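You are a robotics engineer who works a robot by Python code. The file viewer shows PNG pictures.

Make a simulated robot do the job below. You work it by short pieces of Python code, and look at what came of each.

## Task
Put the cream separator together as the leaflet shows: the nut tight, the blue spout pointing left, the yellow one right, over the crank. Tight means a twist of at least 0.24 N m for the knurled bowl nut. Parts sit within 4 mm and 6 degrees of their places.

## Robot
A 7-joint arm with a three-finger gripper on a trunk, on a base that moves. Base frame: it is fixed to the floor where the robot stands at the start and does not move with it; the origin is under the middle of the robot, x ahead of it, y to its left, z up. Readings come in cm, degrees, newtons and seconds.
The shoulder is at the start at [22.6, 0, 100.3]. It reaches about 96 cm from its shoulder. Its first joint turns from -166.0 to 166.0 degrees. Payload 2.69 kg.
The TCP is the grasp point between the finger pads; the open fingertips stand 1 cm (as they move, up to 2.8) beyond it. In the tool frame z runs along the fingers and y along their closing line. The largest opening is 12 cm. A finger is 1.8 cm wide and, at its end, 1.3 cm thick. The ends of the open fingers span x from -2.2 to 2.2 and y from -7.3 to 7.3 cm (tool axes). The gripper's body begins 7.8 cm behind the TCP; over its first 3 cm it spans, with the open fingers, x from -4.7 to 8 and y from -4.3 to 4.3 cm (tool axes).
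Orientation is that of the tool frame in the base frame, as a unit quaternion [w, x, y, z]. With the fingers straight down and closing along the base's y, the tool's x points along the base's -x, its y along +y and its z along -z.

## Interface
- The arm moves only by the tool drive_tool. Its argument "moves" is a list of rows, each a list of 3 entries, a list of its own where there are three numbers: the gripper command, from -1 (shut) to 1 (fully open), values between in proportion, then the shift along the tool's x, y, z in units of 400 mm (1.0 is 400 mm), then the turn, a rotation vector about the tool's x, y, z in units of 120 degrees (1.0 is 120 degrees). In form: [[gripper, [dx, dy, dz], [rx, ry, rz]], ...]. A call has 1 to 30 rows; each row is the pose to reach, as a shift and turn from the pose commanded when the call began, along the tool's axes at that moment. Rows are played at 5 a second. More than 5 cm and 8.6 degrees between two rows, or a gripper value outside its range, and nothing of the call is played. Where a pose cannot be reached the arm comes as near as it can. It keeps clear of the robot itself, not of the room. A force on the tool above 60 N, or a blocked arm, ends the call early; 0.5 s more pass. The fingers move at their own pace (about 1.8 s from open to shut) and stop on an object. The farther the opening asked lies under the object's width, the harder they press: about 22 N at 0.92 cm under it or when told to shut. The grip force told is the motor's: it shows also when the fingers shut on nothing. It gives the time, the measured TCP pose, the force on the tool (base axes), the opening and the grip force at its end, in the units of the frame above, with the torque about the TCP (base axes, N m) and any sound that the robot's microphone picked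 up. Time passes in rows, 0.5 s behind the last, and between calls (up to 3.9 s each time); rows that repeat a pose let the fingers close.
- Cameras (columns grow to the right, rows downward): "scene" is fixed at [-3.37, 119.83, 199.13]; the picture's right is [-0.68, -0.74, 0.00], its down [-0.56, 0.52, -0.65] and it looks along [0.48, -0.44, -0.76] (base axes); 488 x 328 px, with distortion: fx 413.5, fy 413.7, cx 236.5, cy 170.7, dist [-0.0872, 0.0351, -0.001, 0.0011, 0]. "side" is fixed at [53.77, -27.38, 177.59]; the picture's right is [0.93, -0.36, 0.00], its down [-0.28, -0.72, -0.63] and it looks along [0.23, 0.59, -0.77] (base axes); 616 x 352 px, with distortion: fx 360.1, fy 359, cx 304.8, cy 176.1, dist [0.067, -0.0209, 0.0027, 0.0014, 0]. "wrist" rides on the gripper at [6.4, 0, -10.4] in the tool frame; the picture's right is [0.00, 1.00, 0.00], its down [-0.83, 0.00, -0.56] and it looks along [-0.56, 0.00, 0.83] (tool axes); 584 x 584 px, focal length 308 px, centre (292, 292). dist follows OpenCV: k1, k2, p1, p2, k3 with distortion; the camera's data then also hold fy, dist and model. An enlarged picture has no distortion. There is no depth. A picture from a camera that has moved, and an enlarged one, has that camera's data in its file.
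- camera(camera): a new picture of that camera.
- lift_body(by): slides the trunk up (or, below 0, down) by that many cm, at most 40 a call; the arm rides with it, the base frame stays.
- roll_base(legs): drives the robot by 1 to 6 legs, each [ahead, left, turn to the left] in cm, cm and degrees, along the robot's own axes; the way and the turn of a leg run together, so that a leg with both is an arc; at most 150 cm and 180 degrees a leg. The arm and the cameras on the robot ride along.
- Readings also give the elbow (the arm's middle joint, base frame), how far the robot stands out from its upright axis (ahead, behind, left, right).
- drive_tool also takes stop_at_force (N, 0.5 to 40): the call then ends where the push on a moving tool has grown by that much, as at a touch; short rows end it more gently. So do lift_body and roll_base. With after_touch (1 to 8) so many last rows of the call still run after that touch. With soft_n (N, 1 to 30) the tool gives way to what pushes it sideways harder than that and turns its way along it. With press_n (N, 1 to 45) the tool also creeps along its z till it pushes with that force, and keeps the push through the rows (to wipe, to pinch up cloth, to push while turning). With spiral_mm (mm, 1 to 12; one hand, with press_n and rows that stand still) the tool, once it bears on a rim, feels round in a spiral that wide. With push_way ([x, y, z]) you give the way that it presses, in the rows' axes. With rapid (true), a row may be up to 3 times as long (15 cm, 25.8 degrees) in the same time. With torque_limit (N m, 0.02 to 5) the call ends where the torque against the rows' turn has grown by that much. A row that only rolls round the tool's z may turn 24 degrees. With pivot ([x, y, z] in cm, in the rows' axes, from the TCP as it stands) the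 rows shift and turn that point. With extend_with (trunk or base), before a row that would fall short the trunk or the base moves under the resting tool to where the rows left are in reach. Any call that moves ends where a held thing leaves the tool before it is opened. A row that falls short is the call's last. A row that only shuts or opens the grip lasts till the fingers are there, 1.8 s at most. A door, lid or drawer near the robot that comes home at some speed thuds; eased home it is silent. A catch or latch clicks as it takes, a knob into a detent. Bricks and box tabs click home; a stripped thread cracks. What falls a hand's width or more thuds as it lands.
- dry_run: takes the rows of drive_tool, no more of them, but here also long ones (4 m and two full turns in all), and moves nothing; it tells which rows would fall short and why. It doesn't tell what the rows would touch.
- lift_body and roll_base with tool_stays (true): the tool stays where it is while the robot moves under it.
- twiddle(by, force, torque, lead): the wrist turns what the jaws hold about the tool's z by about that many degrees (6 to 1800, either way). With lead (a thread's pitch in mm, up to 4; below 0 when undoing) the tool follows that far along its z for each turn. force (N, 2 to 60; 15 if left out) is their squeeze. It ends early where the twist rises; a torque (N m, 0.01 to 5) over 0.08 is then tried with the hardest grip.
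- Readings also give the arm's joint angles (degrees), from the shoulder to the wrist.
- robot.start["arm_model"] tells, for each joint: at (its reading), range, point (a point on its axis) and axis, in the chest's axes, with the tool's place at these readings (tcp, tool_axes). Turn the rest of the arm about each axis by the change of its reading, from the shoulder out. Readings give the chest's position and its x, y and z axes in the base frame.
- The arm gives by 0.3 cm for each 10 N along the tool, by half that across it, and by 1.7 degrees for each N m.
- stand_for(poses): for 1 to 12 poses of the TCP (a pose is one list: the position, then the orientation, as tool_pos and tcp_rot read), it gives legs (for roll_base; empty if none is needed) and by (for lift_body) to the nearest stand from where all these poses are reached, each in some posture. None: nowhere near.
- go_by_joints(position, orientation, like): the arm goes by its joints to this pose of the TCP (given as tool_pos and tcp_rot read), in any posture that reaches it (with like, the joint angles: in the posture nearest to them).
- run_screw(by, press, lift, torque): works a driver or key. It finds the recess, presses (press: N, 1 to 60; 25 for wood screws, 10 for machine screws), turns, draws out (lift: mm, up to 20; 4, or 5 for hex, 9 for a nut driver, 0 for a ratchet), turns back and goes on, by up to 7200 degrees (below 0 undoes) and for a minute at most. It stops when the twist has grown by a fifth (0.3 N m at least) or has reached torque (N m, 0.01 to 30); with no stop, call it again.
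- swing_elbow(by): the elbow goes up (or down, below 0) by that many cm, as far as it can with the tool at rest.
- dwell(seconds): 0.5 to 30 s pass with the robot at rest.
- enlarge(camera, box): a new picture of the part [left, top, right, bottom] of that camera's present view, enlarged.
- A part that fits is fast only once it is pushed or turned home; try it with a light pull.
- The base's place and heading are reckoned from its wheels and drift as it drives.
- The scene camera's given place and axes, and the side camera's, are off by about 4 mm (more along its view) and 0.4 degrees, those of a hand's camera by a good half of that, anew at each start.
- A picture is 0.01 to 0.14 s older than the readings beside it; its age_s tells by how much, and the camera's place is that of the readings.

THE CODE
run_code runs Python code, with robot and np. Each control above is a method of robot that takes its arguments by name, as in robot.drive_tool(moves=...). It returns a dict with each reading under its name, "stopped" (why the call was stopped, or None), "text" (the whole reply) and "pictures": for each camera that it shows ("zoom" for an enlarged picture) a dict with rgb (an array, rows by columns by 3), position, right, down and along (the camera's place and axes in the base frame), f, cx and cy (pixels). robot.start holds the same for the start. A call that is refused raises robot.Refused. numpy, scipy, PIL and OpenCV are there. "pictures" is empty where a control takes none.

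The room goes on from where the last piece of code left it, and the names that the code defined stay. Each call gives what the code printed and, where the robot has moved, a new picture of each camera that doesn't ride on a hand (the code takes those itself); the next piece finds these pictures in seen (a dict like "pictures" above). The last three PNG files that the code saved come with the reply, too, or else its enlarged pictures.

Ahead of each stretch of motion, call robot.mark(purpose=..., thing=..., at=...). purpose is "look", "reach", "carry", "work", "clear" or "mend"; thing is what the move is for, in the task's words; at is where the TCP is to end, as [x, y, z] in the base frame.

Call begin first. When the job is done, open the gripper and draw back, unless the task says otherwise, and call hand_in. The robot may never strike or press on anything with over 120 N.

Request:
begin()

```text
The code runs in /workdir/runs/start0.
time: 0.0
tool_pos: [53.72, -5.69, 100.08]
tcp_rot: [-0.001, 0.0, 1.0, 0.0]
wrist_force: [-0.6, -0.4, -0.2]
ft_torque: [-0.03, 0.0, -0.02]
opening: 12.03
finger_force: 0.1
joint angles: [73.9, 100.1, -54.2, 125.6, 120.9, -111.5, 60.9]
elbow: [34.95, -33.02, 108.61]
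trunk travel left (down, up): [-58.0, 3.3]
robot x, y, heading: [-0.14, 0.08, 0.1]
stands out: [58.6, 30.6, 30.6, 39.6]
chest position: [12.62, -0.01, 100.45]
chest axes: [[1.0, 0.0, 0.0], [0.0, 1.0, 0.0], [0.0, 0.0, 1.0]]
at 0 s; pictures: scene, side
```

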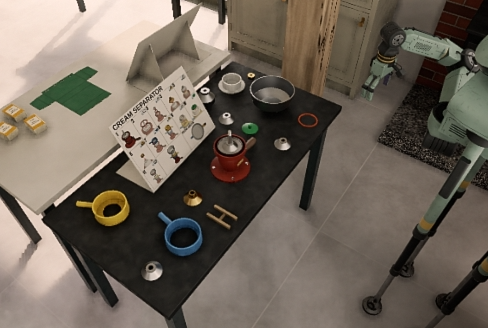

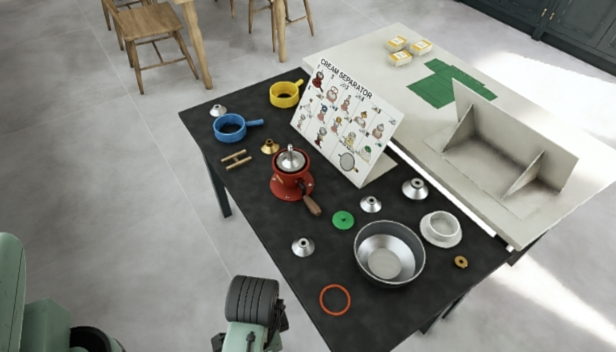

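```python
from PIL import Image
import cv2
def save(p,name):
    Image.fromarray(p['rgb']).save(name)
print(robot.start.keys())
print(robot.start['arm_model'])
r=robot.enlarge(camera='side',box=[280,50,420,190]); z=r['pictures']['zoom']; print(z['rgb'].shape, {k:v for k,v in z.items() if k!='rgb'}); save(z,'a.png')
r=robot.enlarge(camera='scene',box=[100,60,230,200]); z=r['pictures']['zoom']; save(z,'b.png')
print(r['text'])
```

```text
dict_keys(['stopped', 'text', 'time', 'tool_pos', 'tcp_rot', 'wrist_force', 'ft_torque', 'opening', 'finger_force', 'joint angles', 'elbow', 'trunk travel left (down, up)', 'robot x, y, heading', 'stands out', 'chest position', 'chest axes', 'pictures', 'arm_model'])
{'at': [73.93, 100.11, -54.21, 125.6, 120.88, -111.45, 60.95], 'range': [[-164.0, 164.0], [-66.0, 124.0], [-147.0, 147.0], [2.0, 147.0], [-164.0, 164.0], [-115.0, 115.0], [-172.0, 172.0]], 'point': [[10.0, 0.0, 10.0], [10.0, 0.0, 0.0], [12.94, -10.22, 1.9], [22.46, -32.92, 8.35], [29.99, -25.6, 14.25], [41.06, -5.68, 23.21], [41.06, -5.68, 16.21]], 'axis': [[0.0, 0.0, -1.0], [-0.9609, -0.2768, 0.0], [0.2725, -0.946, 0.1755], [-0.6014, -0.0251, 0.7985], [0.4521, 0.8134, 0.366], [0.874, -0.4859, 0.0002], [0.0003, 0.0002, -1.0]], 'slides': [False, False, False, False, False, False, False], 'tcp': [41.07, -5.68, -0.33], 'tool_axes': [[-1.0, 0.0003, -0.0003], [0.0003, 1.0, 0.0002], [0.0003, 0.0002, -1.0]]}
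(353, 616, 3) {'position': array([ 53.77, -27.38, 177.59]), 'right': array([ 0.9327, -0.3606,  0.    ]), 'down': array([-0.2789, -0.7215, -0.6338]), 'along': array([ 0.2285,  0.5911, -0.7735]), 'f': 909.5, 'cx': 194.9, 'cy': 317.7, 'age_s': 0.07}
2.31 times; it has an f, cx and cy of its own
at 0 s; pictures: a.png, b.png
```

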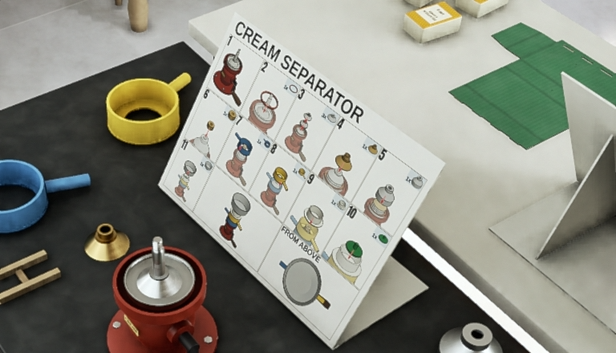

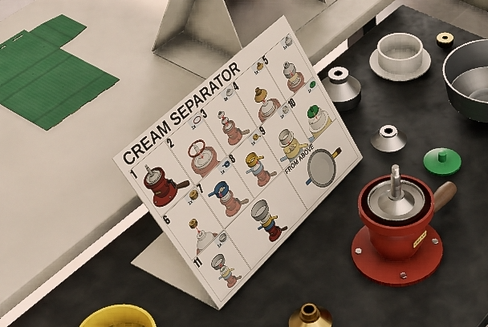

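```python
def zoom(cam,box):
    r=robot.enlarge(camera=cam,box=box); return r['pictures']['zoom']
def mosaic(cam,box,k=6):
    # undistorted mosaic at k-times
    W,H={'side':(616,352),'scene':(488,328),'wrist':(584,584)}[cam]
    w,h=W/k,H/k
    nx=int(np.ceil((box[2]-box[0])/(w*0.9))); ny=int(np.ceil((box[3]-box[1])/(h*0.9)))
    zs=[]
    for y in (np.linspace(box[1],box[3]-h,ny) if ny>1 else [(box[1]+box[3]-h)/2]):
        for x in (np.linspace(box[0],box[2]-w,nx) if nx>1 else [(box[0]+box[2]-w)/2]):
            zs.append(zoom(cam,[int(round(x)),int(round(y)),int(round(x+w)),int(round(y+h))]))
    f=zs[0]['f']
    xs=[];ys=[]
    for z in zs:
        hh,ww=z['rgb'].shape[:2]
        xs+= [(-z['cx'])*f/z['f'],(ww-z['cx'])*f/z['f']]; ys+=[(-z['cy'])*f/z['f'],(hh-z['cy'])*f/z['f']]
    cx=-min(xs);cy=-min(ys);OW=int(max(xs)-min(xs));OH=int(max(ys)-min(ys))
    acc=np.zeros((OH,OW,3));wt=np.zeros((OH,OW))
    for z in zs:
        s=f/z['f']
        M=np.array([[s,0,cx-s*z['cx']],[0,s,cy-s*z['cy']]])
        m=np.zeros(z['rgb'].shape[:2],np.float32); m[2:-2,2:-2]=1
        m=cv2.warpAffine(m,M,(OW,OH))
        acc+=cv2.warpAffine(z['rgb'].astype(np.float32),M,(OW,OH),flags=cv2.INTER_CUBIC)*m[...,None]; wt+=m
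    out=dict(zs[0]); out['rgb']=np.clip(acc/np.maximum(wt,1e-6)[...,None],0,255).astype(np.uint8); out['cx']=cx; out['cy']=cy
    return out
L1=mosaic('side',[285,50,410,192]); save(L1,'a.png')
L2=mosaic('scene',[105,62,222,198]); save(L2,'b.png')
print(L1['rgb'].shape,L2['rgb'].shape)
```

```text
(851, 751, 3) (800, 699, 3)
at 0 s; pictures: a.png, b.png
```

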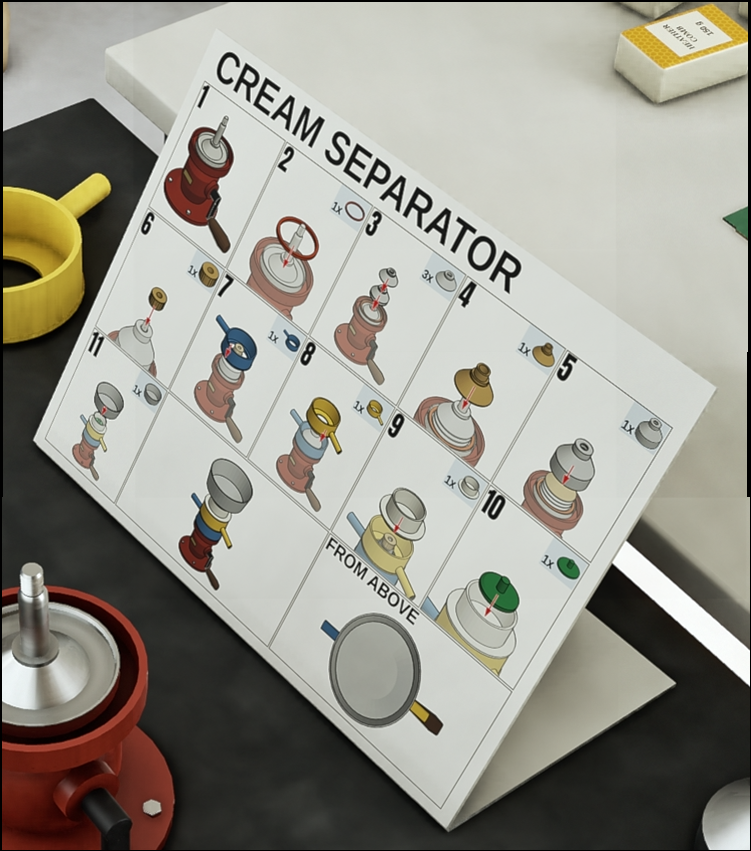

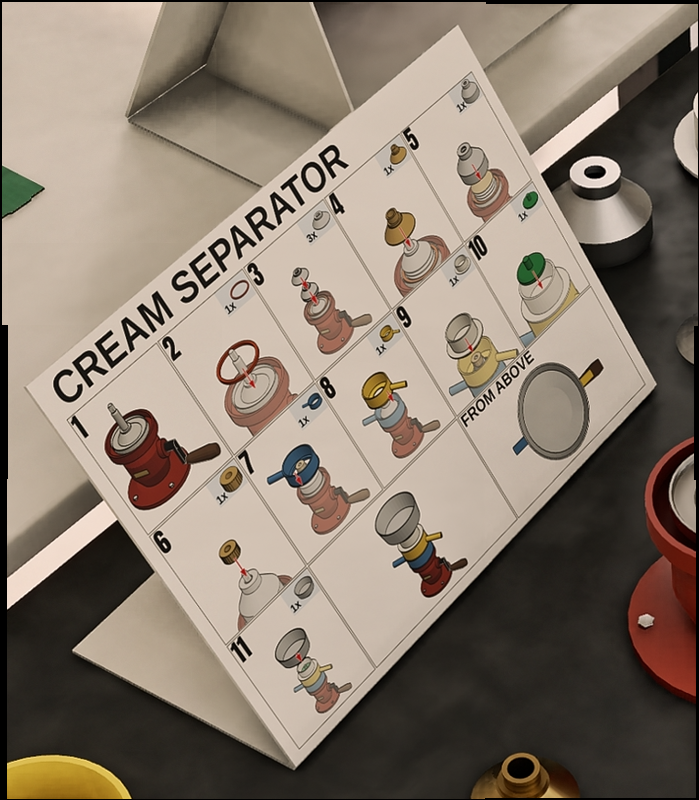

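```python
src=np.float32([[217,30],[716,388],[448,829],[33,440]]); dst=np.float32([[0,0],[1600,0],[1600,1130],[0,1130]])
Hm=cv2.getPerspectiveTransform(src,dst)
Image.fromarray(cv2.warpPerspective(L1['rgb'],Hm,(1600,1130),flags=cv2.INTER_CUBIC)).save('a.png')
S=mosaic('side',[195,70,490,325]); save(S,'b.png')
C=mosaic('scene',[65,60,335,295]); save(C,'c.png')
print(S['rgb'].shape,C['rgb'].shape)
```

```text
(1517, 1752, 3) (1382, 1595, 3)
at 0 s; pictures: a.png, b.png, c.png
```

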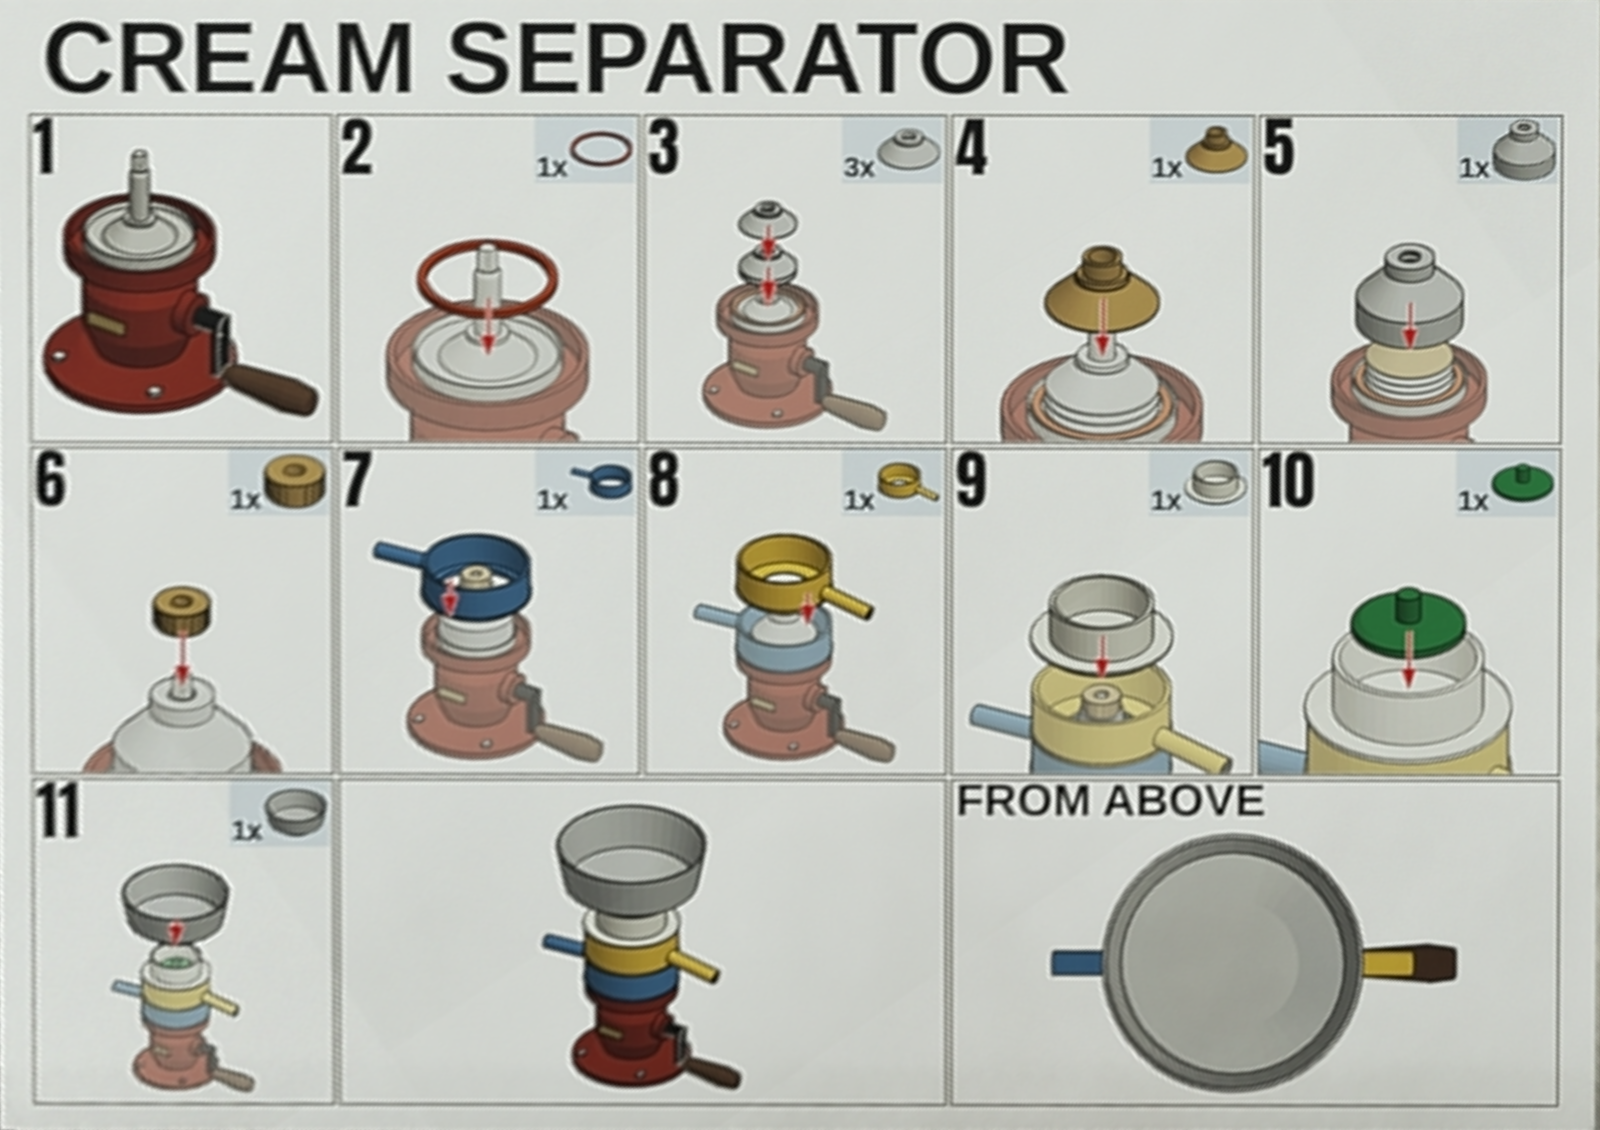

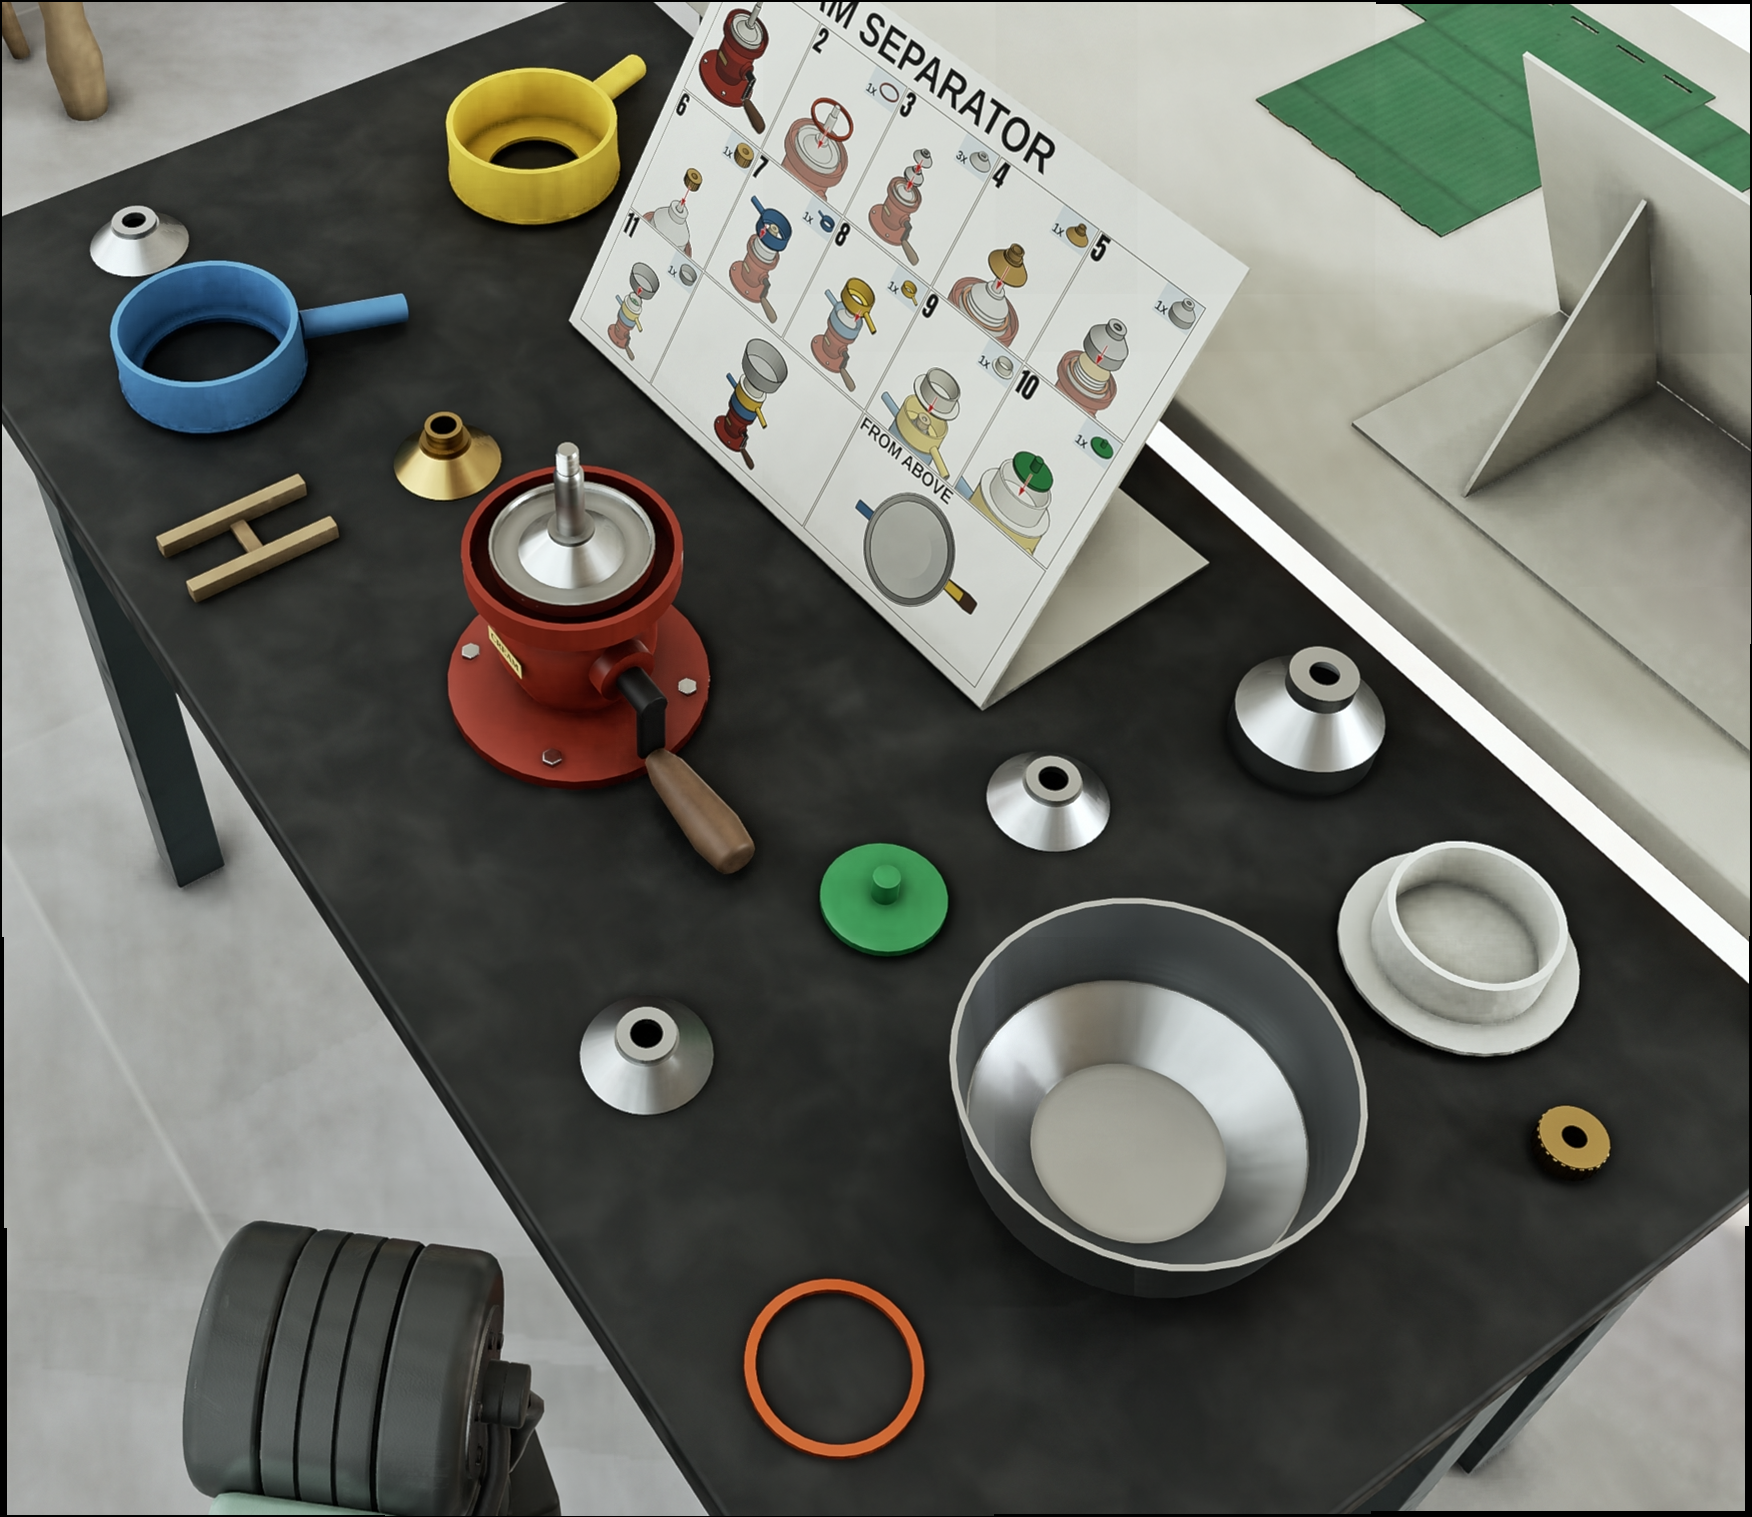

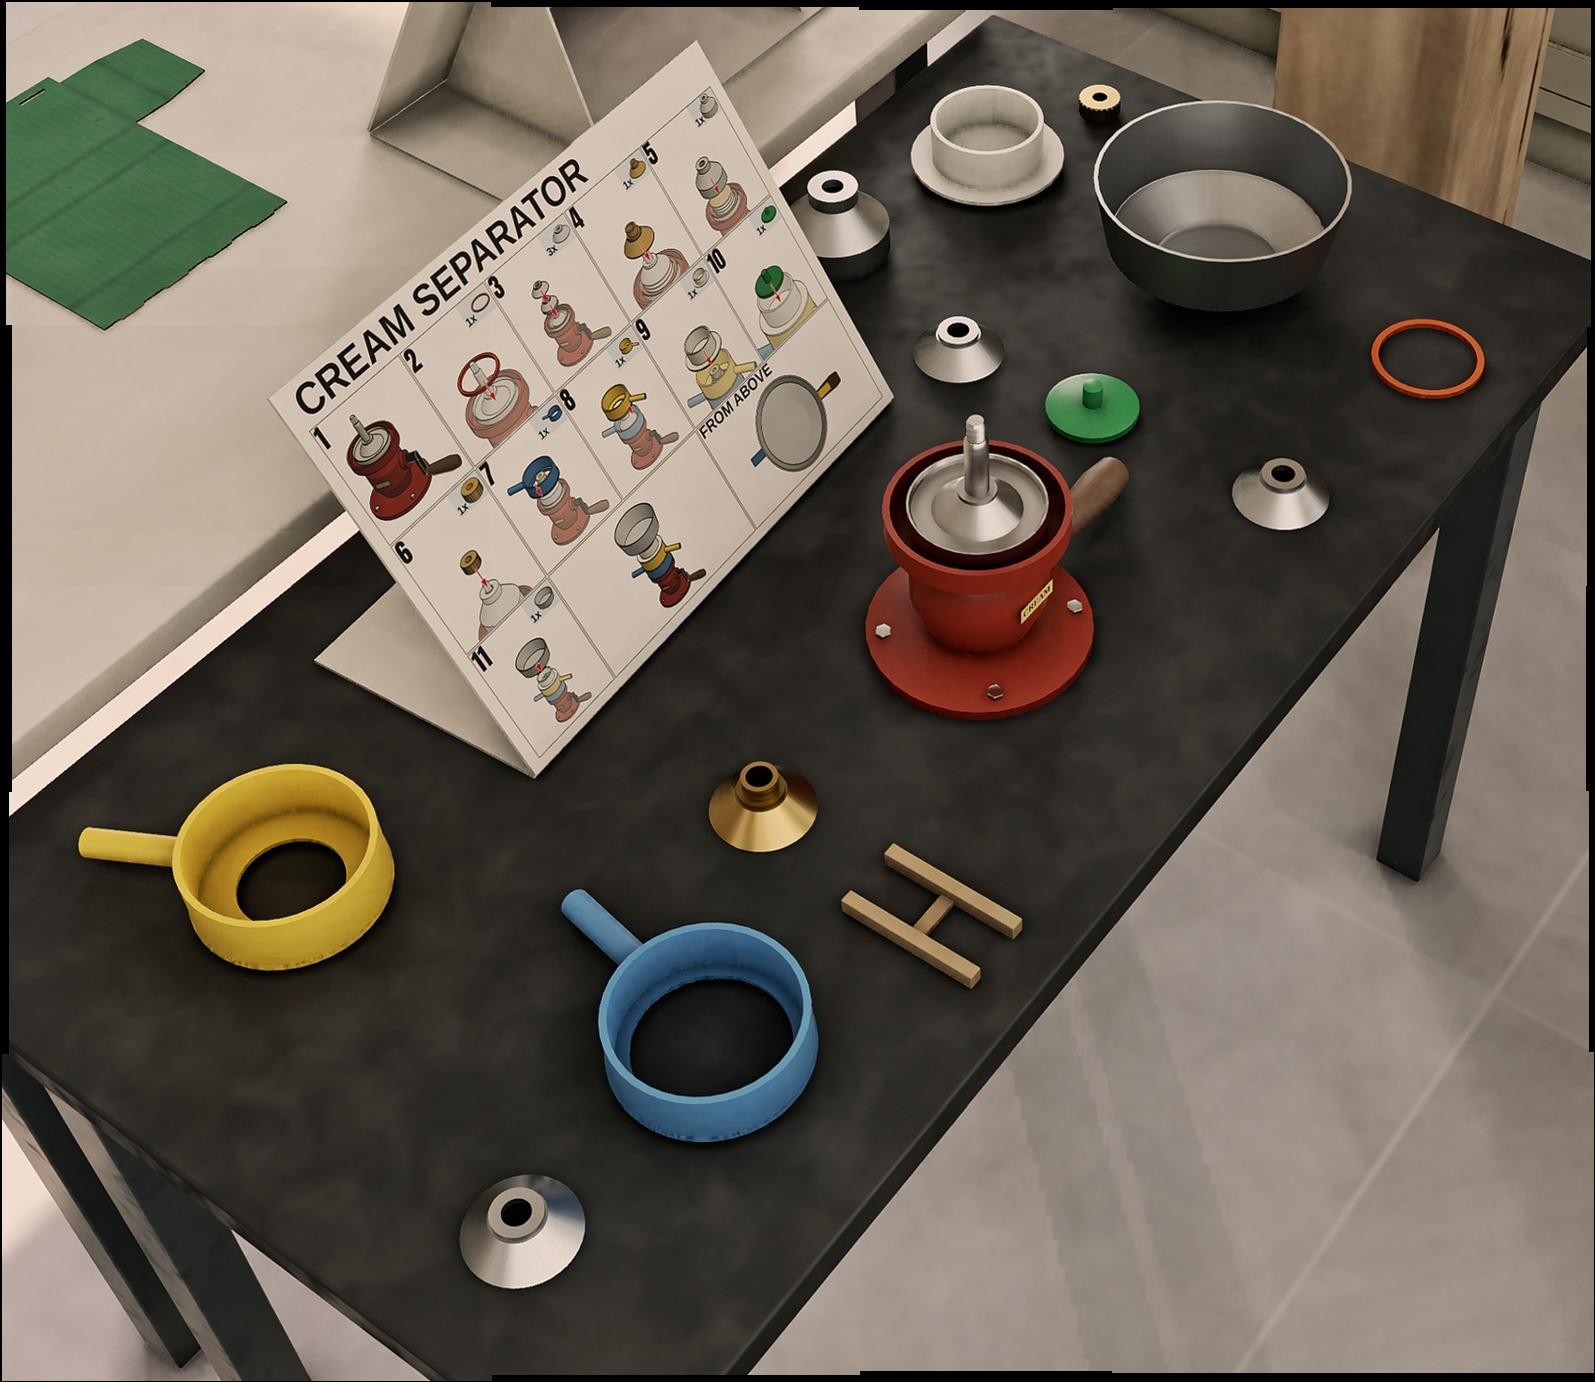

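```python
np.set_printoptions(precision=2,suppress=True,linewidth=150)
def ray(p,uv):
    d=np.array(p['along'])+np.array(p['right'])*(uv[0]-p['cx'])/p['f']+np.array(p['down'])*(uv[1]-p['cy'])/p['f']
    return np.array(p['position'],float),d/np.linalg.norm(d)
def proj(p,X):
    d=np.asarray(X,float)-np.array(p['position']); z=d@np.array(p['along'])
    return np.stack([p['cx']+p['f']*(d@np.array(p['right']))/z,p['cy']+p['f']*(d@np.array(p['down']))/z],-1)
def tri(*obs):
    A=np.zeros((3,3));b=np.zeros(3);rs=[]
    for p,uv in obs:
        o,d=ray(p,uv);P=np.eye(3)-np.outer(d,d);A+=P;b+=P@o;rs.append((o,P))
    X=np.linalg.solve(A,b);return X,[float(np.linalg.norm(P@(X-o))) for o,P in rs]
def onz(p,uv,z):
    o,d=ray(p,uv);return o+d*(z-o[2])/d[2]
F={'discA':((134,219),(517,1212)),'brass':((443,424),(760,775)),'spindle':((567,449),(975,421)),'discB':((1053,778),(958,328)),'discC':((646,1033),(1283,472)),
'hood':((1325,673),(833,185)),'nut':((1574,1136),(1099,97)),'float':((887,878),(1092,385)),'ring':((834,1366),(1427,357)),
'leafR':((982,709),(893,399)),'leafL':((570,321),(535,777)),'leafTR':((1249,269),(697,41)),'bolt1':((470,650),(995,690)),'bolt2':((552,756),(1075,605)),
'blue':((206,324),(706,1013)),'yellow':((532,118),(277,844)),'cover':((1477,916),(987,119)),'tank':((1158,1084),(1223,181)),'crank':((737,855),(1112,470))}
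for k,(a,b) in F.items():
    X,e=tri((S,a),(C,b));print(k,X,np.array(e))
w=robot.camera(camera='wrist')['pictures']['wrist'];save(w,'a.png');print({k:v for k,v in w.items() if k!='rgb'})
```

```text
discA [61.97 98.11 77.32] [0.51 0.51]
brass [76.04 69.31 78.54] [0.52 0.52]
spindle [77.83 48.91 95.13] [0.49 0.49]
discB [100.12  30.9   77.31] [0.55 0.55]
discC [72.72 24.08 77.32] [0.49 0.49]
hood [116.19  29.63  81.  ] [0.64 0.64]
nut [114.71   1.98  76.28] [0.68 0.68]
float [88.38 28.05 77.62] [0.51 0.51]
ring [75.14  5.2  75.06] [0.51 0.51]
leafR [99.49 38.16 75.1 ] [0.63 0.63]
leafL [88.04 78.86 75.31] [0.54 0.54]
leafTR [113.77  42.18 101.65] [0.59 0.59]
bolt1 [72.26 52.48 76.52] [0.49 0.49]
bolt2 [74.22 43.29 76.44] [0.53 0.53]
blue [63.89 83.02 79.49] [0.54 0.54]
yellow [91.06 95.12 80.14] [0.6 0.6]
cover [115.93  13.59  79.24] [0.63 0.63]
tank [93.49  9.4  83.56] [0.51 0.51]
crank [81.43 32.74 77.05] [0.52 0.52]
{'position': array([ 47.38,  -5.87, 110.44]), 'right': array([-0.,  1.,  0.]), 'down': array([0.83, 0.  , 0.56]), 'along': array([ 0.56,  0.  , -0.83]), 'f': 308.4, 'cx': 292.0, 'cy': 292.0, 'age_s': 0.036}
at 0 s; pictures: a.png
```

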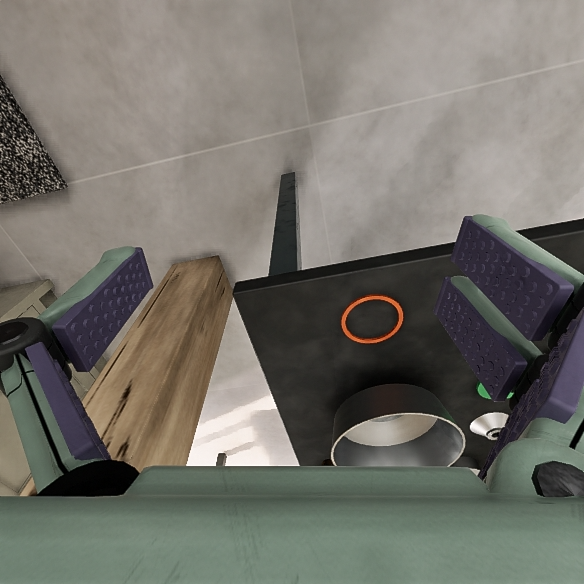

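```python
z=zoom('scene',[290,100,488,328]);save(z,'a.png');Zr=z
for n,p,uv in [('front',S,(0,412)),('front',S,(725,1510)),('front',C,(722,1372)),('front',C,(1590,320)),('cornerFR',w,(234,283)),('cornerBR',C,(993,16)),('left',S,(0,217)),('left',S,(570,3)),('ring',w,(372.5,319))]:
    print(n,onz(p,uv,75))
print('post',onz(w,(218,256),0),onz(w,(172,263),0),onz(w,(233,287),0), 'leg',onz(w,(288,173),0))
def crop(p,box,s=3):
    q=dict(p);x0,y0,x1,y1=[int(v) for v in box]
    q['rgb']=cv2.resize(p['rgb'][y0:y1,x0:x1],None,fx=s,fy=s,interpolation=cv2.INTER_CUBIC)
    q['f']=p['f']*s;q['cx']=(p['cx']-x0+0.5)*s-0.5;q['cy']=(p['cy']-y0+0.5)*s-0.5;return q
c1=crop(S,(380,390,780,890),3);save(c1,'b.png')
c2=crop(C,(840,390,1160,740),3);save(c2,'c.png')
```

```text
front [49.89 84.98 75.  ]
front [68.2   1.09 75.  ]
front [47.22 94.9  75.  ]
front [68.83 -7.37 75.  ]
cornerFR [ 69.63 -13.63  75.  ]
cornerBR [129.84  -0.28  75.  ]
left [ 53.53 105.19  75.  ]
left [101.43 115.25  75.  ]
ring [75.82  6.08 75.  ]
post [104.01 -35.15  -0.  ] [107.23 -54.19   0.  ] [118.74 -30.67  -0.  ] leg [72.22 -7.06  0.  ]
at 0 s; pictures: a.png, b.png, c.png
```

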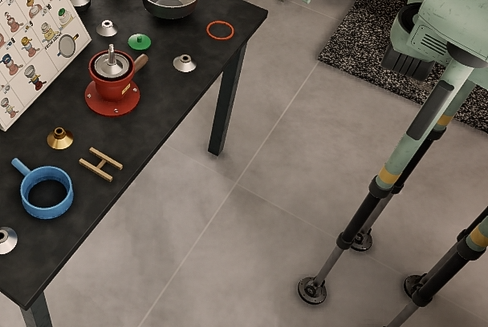

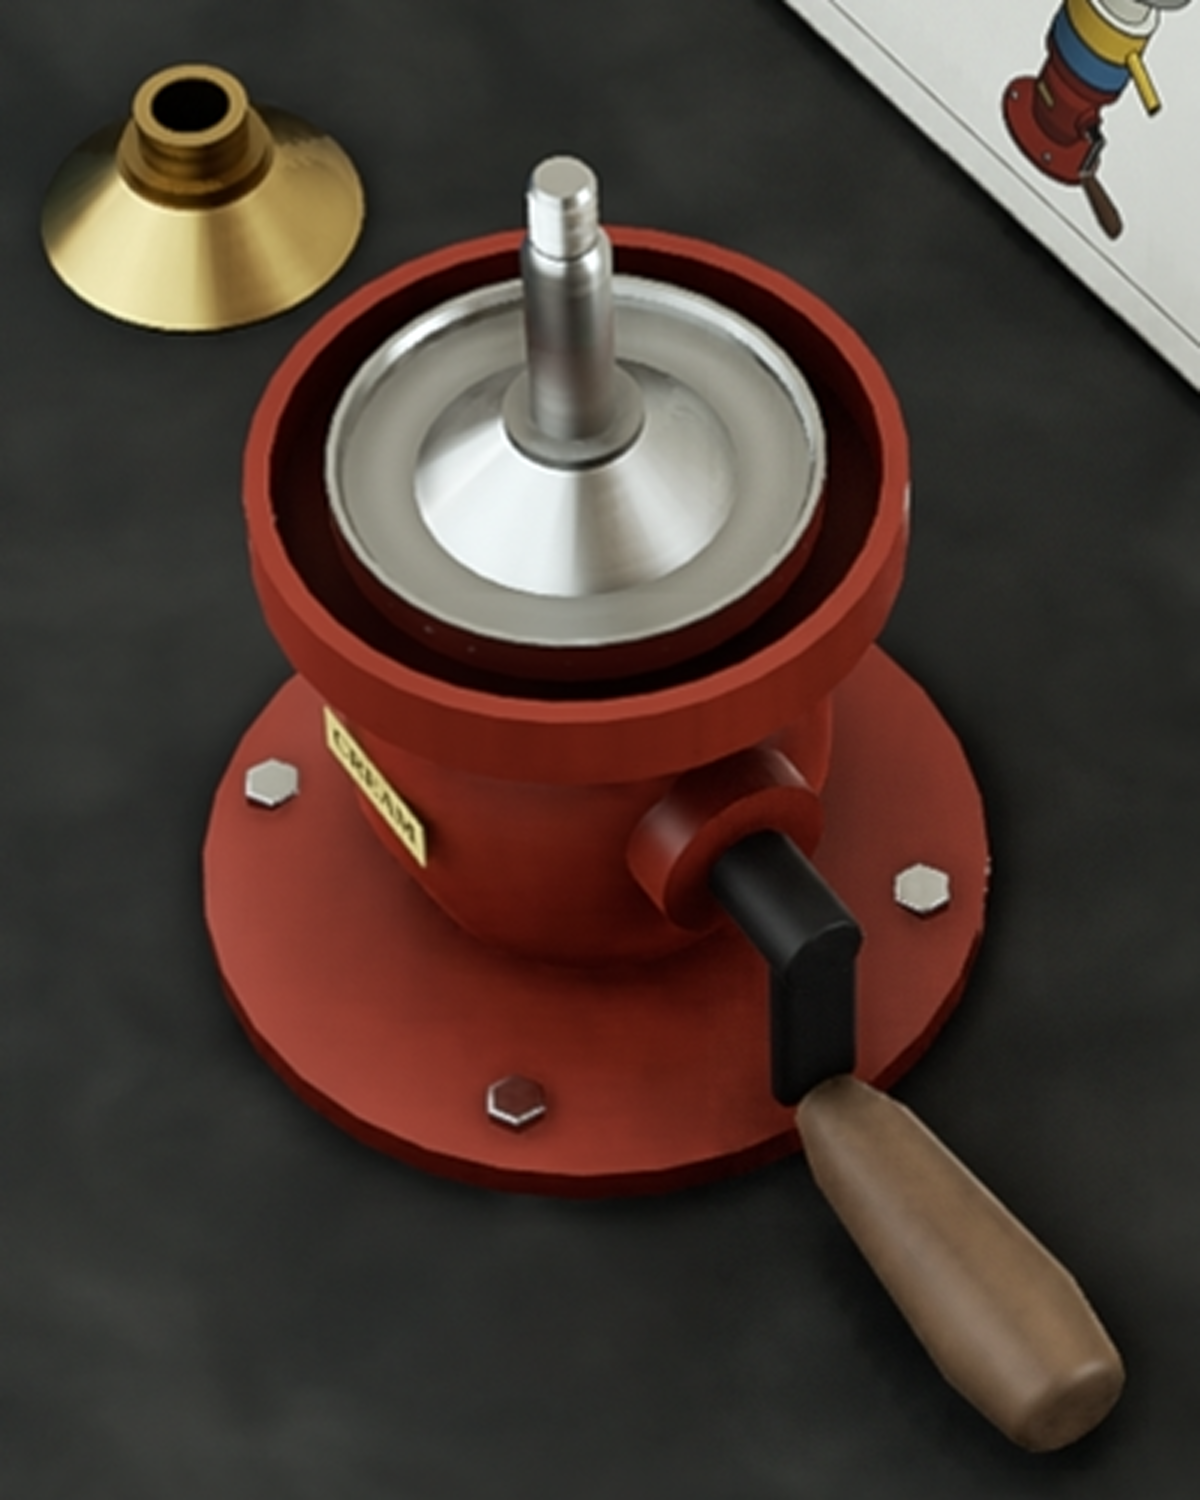

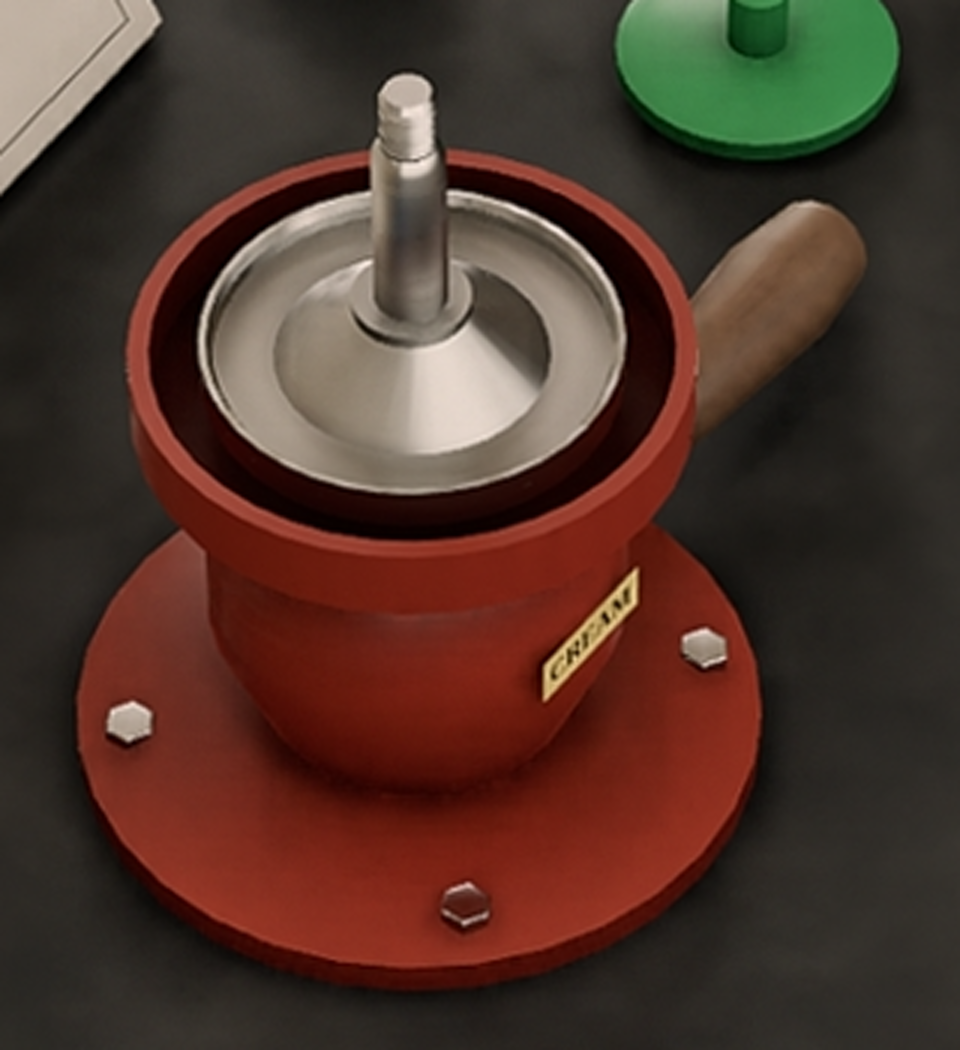

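```python
R0=mosaic('scene',[340,0,488,328],k=3);save(R0,'a.png')
R1=mosaic('side',[0,220,300,352],k=3);save(R1,'b.png')
print(R0['rgb'].shape,R1['rgb'].shape)
for X in [(22.6,0,100.3),(22.6,0,110.3),(22.6,0,90),(0,0,100),(0,0,0),(53.72,-5.69,100.08)]:
    print(X,proj(R0,X),proj(R1,X))
```

```text
Traceback (most recent call last):
  File "code6", line 2, in <module>
    R0=mosaic('scene',[340,0,488,328],k=3);save(R0,'a.png')
  File "code2", line 12, in mosaic
    zs.append(zoom(cam,[int(round(x)),int(round(y)),int(round(x+w)),int(round(y+h))]))
              ~~~~^^^^^^^^^^^^^^^^^^^^^^^^^^^^^^^^^^^^^^^^^^^^^^^^^^^^^^^^^^^^^^^^^^^
  File "code2", line 3, in zoom
    r=robot.enlarge(camera=cam,box=box); return r['pictures']['zoom']
Refused: 503 is not a number from 0 to 488
at 0 s; pictures: none, as the robot has not moved
```

```python
R0=mosaic('scene',[320,0,488,328],k=3);save(R0,'a.png')
R1=mosaic('side',[0,220,300,352],k=3);save(R1,'b.png')
print(R0['rgb'].shape,R1['rgb'].shape)
for X in [(22.6,0,100.3),(22.6,0,110.3),(22.6,0,90),(0,0,100),(0,0,0),(53.72,-5.69,100.08)]:
    print(X,proj(R0,X),proj(R1,X))
```

```text
(968, 503, 3) (398, 891, 3)
(22.6, 0, 100.3) [352.78 400.32] [286.2  474.51]
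(22.6, 0, 110.3) [386.69 336.93] [207.98 437.39]
(22.6, 0, 90) [321.49 458.8 ] [350.28 504.94]
(0, 0, 100) [539.65 508.38] [-121.73  631.92]
(0, 0, 0) [251.97 876.9 ] [439.97 706.33]
(53.72, -5.69, 100.08) [161.19 261.1 ] [785.99 375.55]
at 0 s; pictures: a.png, b.png
```

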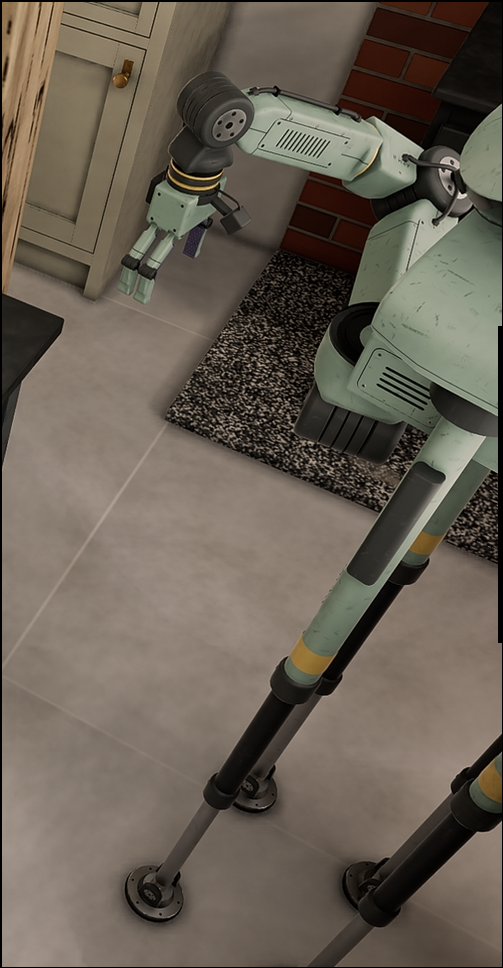

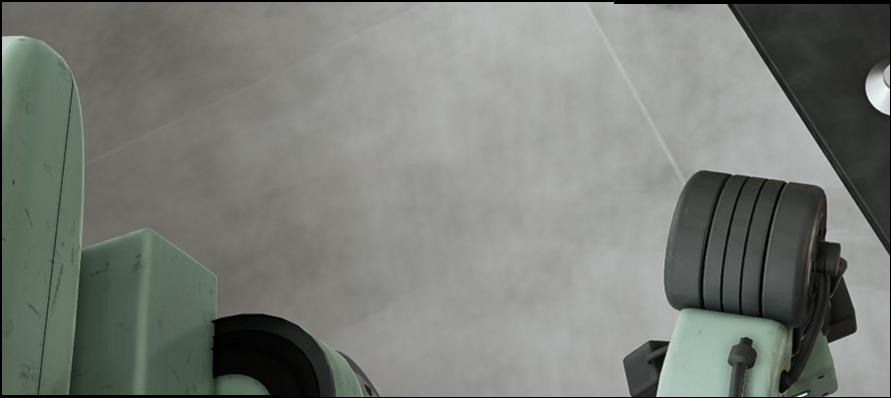

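```python
def sheet(ims,cols):
    h=max(i.shape[0] for i in ims);w_=max(i.shape[1] for i in ims);rows=(len(ims)+cols-1)//cols
    o=np.zeros((rows*h,cols*w_,3),np.uint8)
    for k,i in enumerate(ims):o[k//cols*h:k//cols*h+i.shape[0],k%cols*w_:k%cols*w_+i.shape[1]]=i
    return o
def gam(i,g=0.6):return (255*(i/255.)**g).astype(np.uint8)
def cc(p,uv,h,s):return crop(p,(uv[0]-h,uv[1]-h,uv[0]+h,uv[1]+h),s)
Image.fromarray(gam(sheet([cc(S,(646,1055),100,3)['rgb'],cc(S,(1310,720),100,3)['rgb'],cc(S,(1572,1140),100,3)['rgb'],cc(C,(1281,492),100,3)['rgb'],cc(C,(840,225),100,3)['rgb'],cc(C,(1099,103),100,3)['rgb']],3))).save('a.png')
Image.fromarray(gam(sheet([cc(S,(834,1366),100,3)['rgb'],cc(S,(884,898),100,3)['rgb'],cc(S,(447,455),100,3)['rgb'],cc(C,(1427,357),100,3)['rgb'],cc(C,(1092,405),100,3)['rgb'],cc(C,(763,805),100,3)['rgb']],3))).save('b.png')
Image.fromarray(gam(sheet([cc(S,(260,340),160,2)['rgb'],cc(S,(540,160),160,2)['rgb'],cc(S,(1460,950),160,2)['rgb'],cc(C,(690,1015),160,2)['rgb'],cc(C,(236,865),160,2)['rgb'],cc(C,(987,160),160,2)['rgb']],3),0.8)).save('c.png')
```

```text
at 0 s; pictures: a.png, b.png, c.png
```

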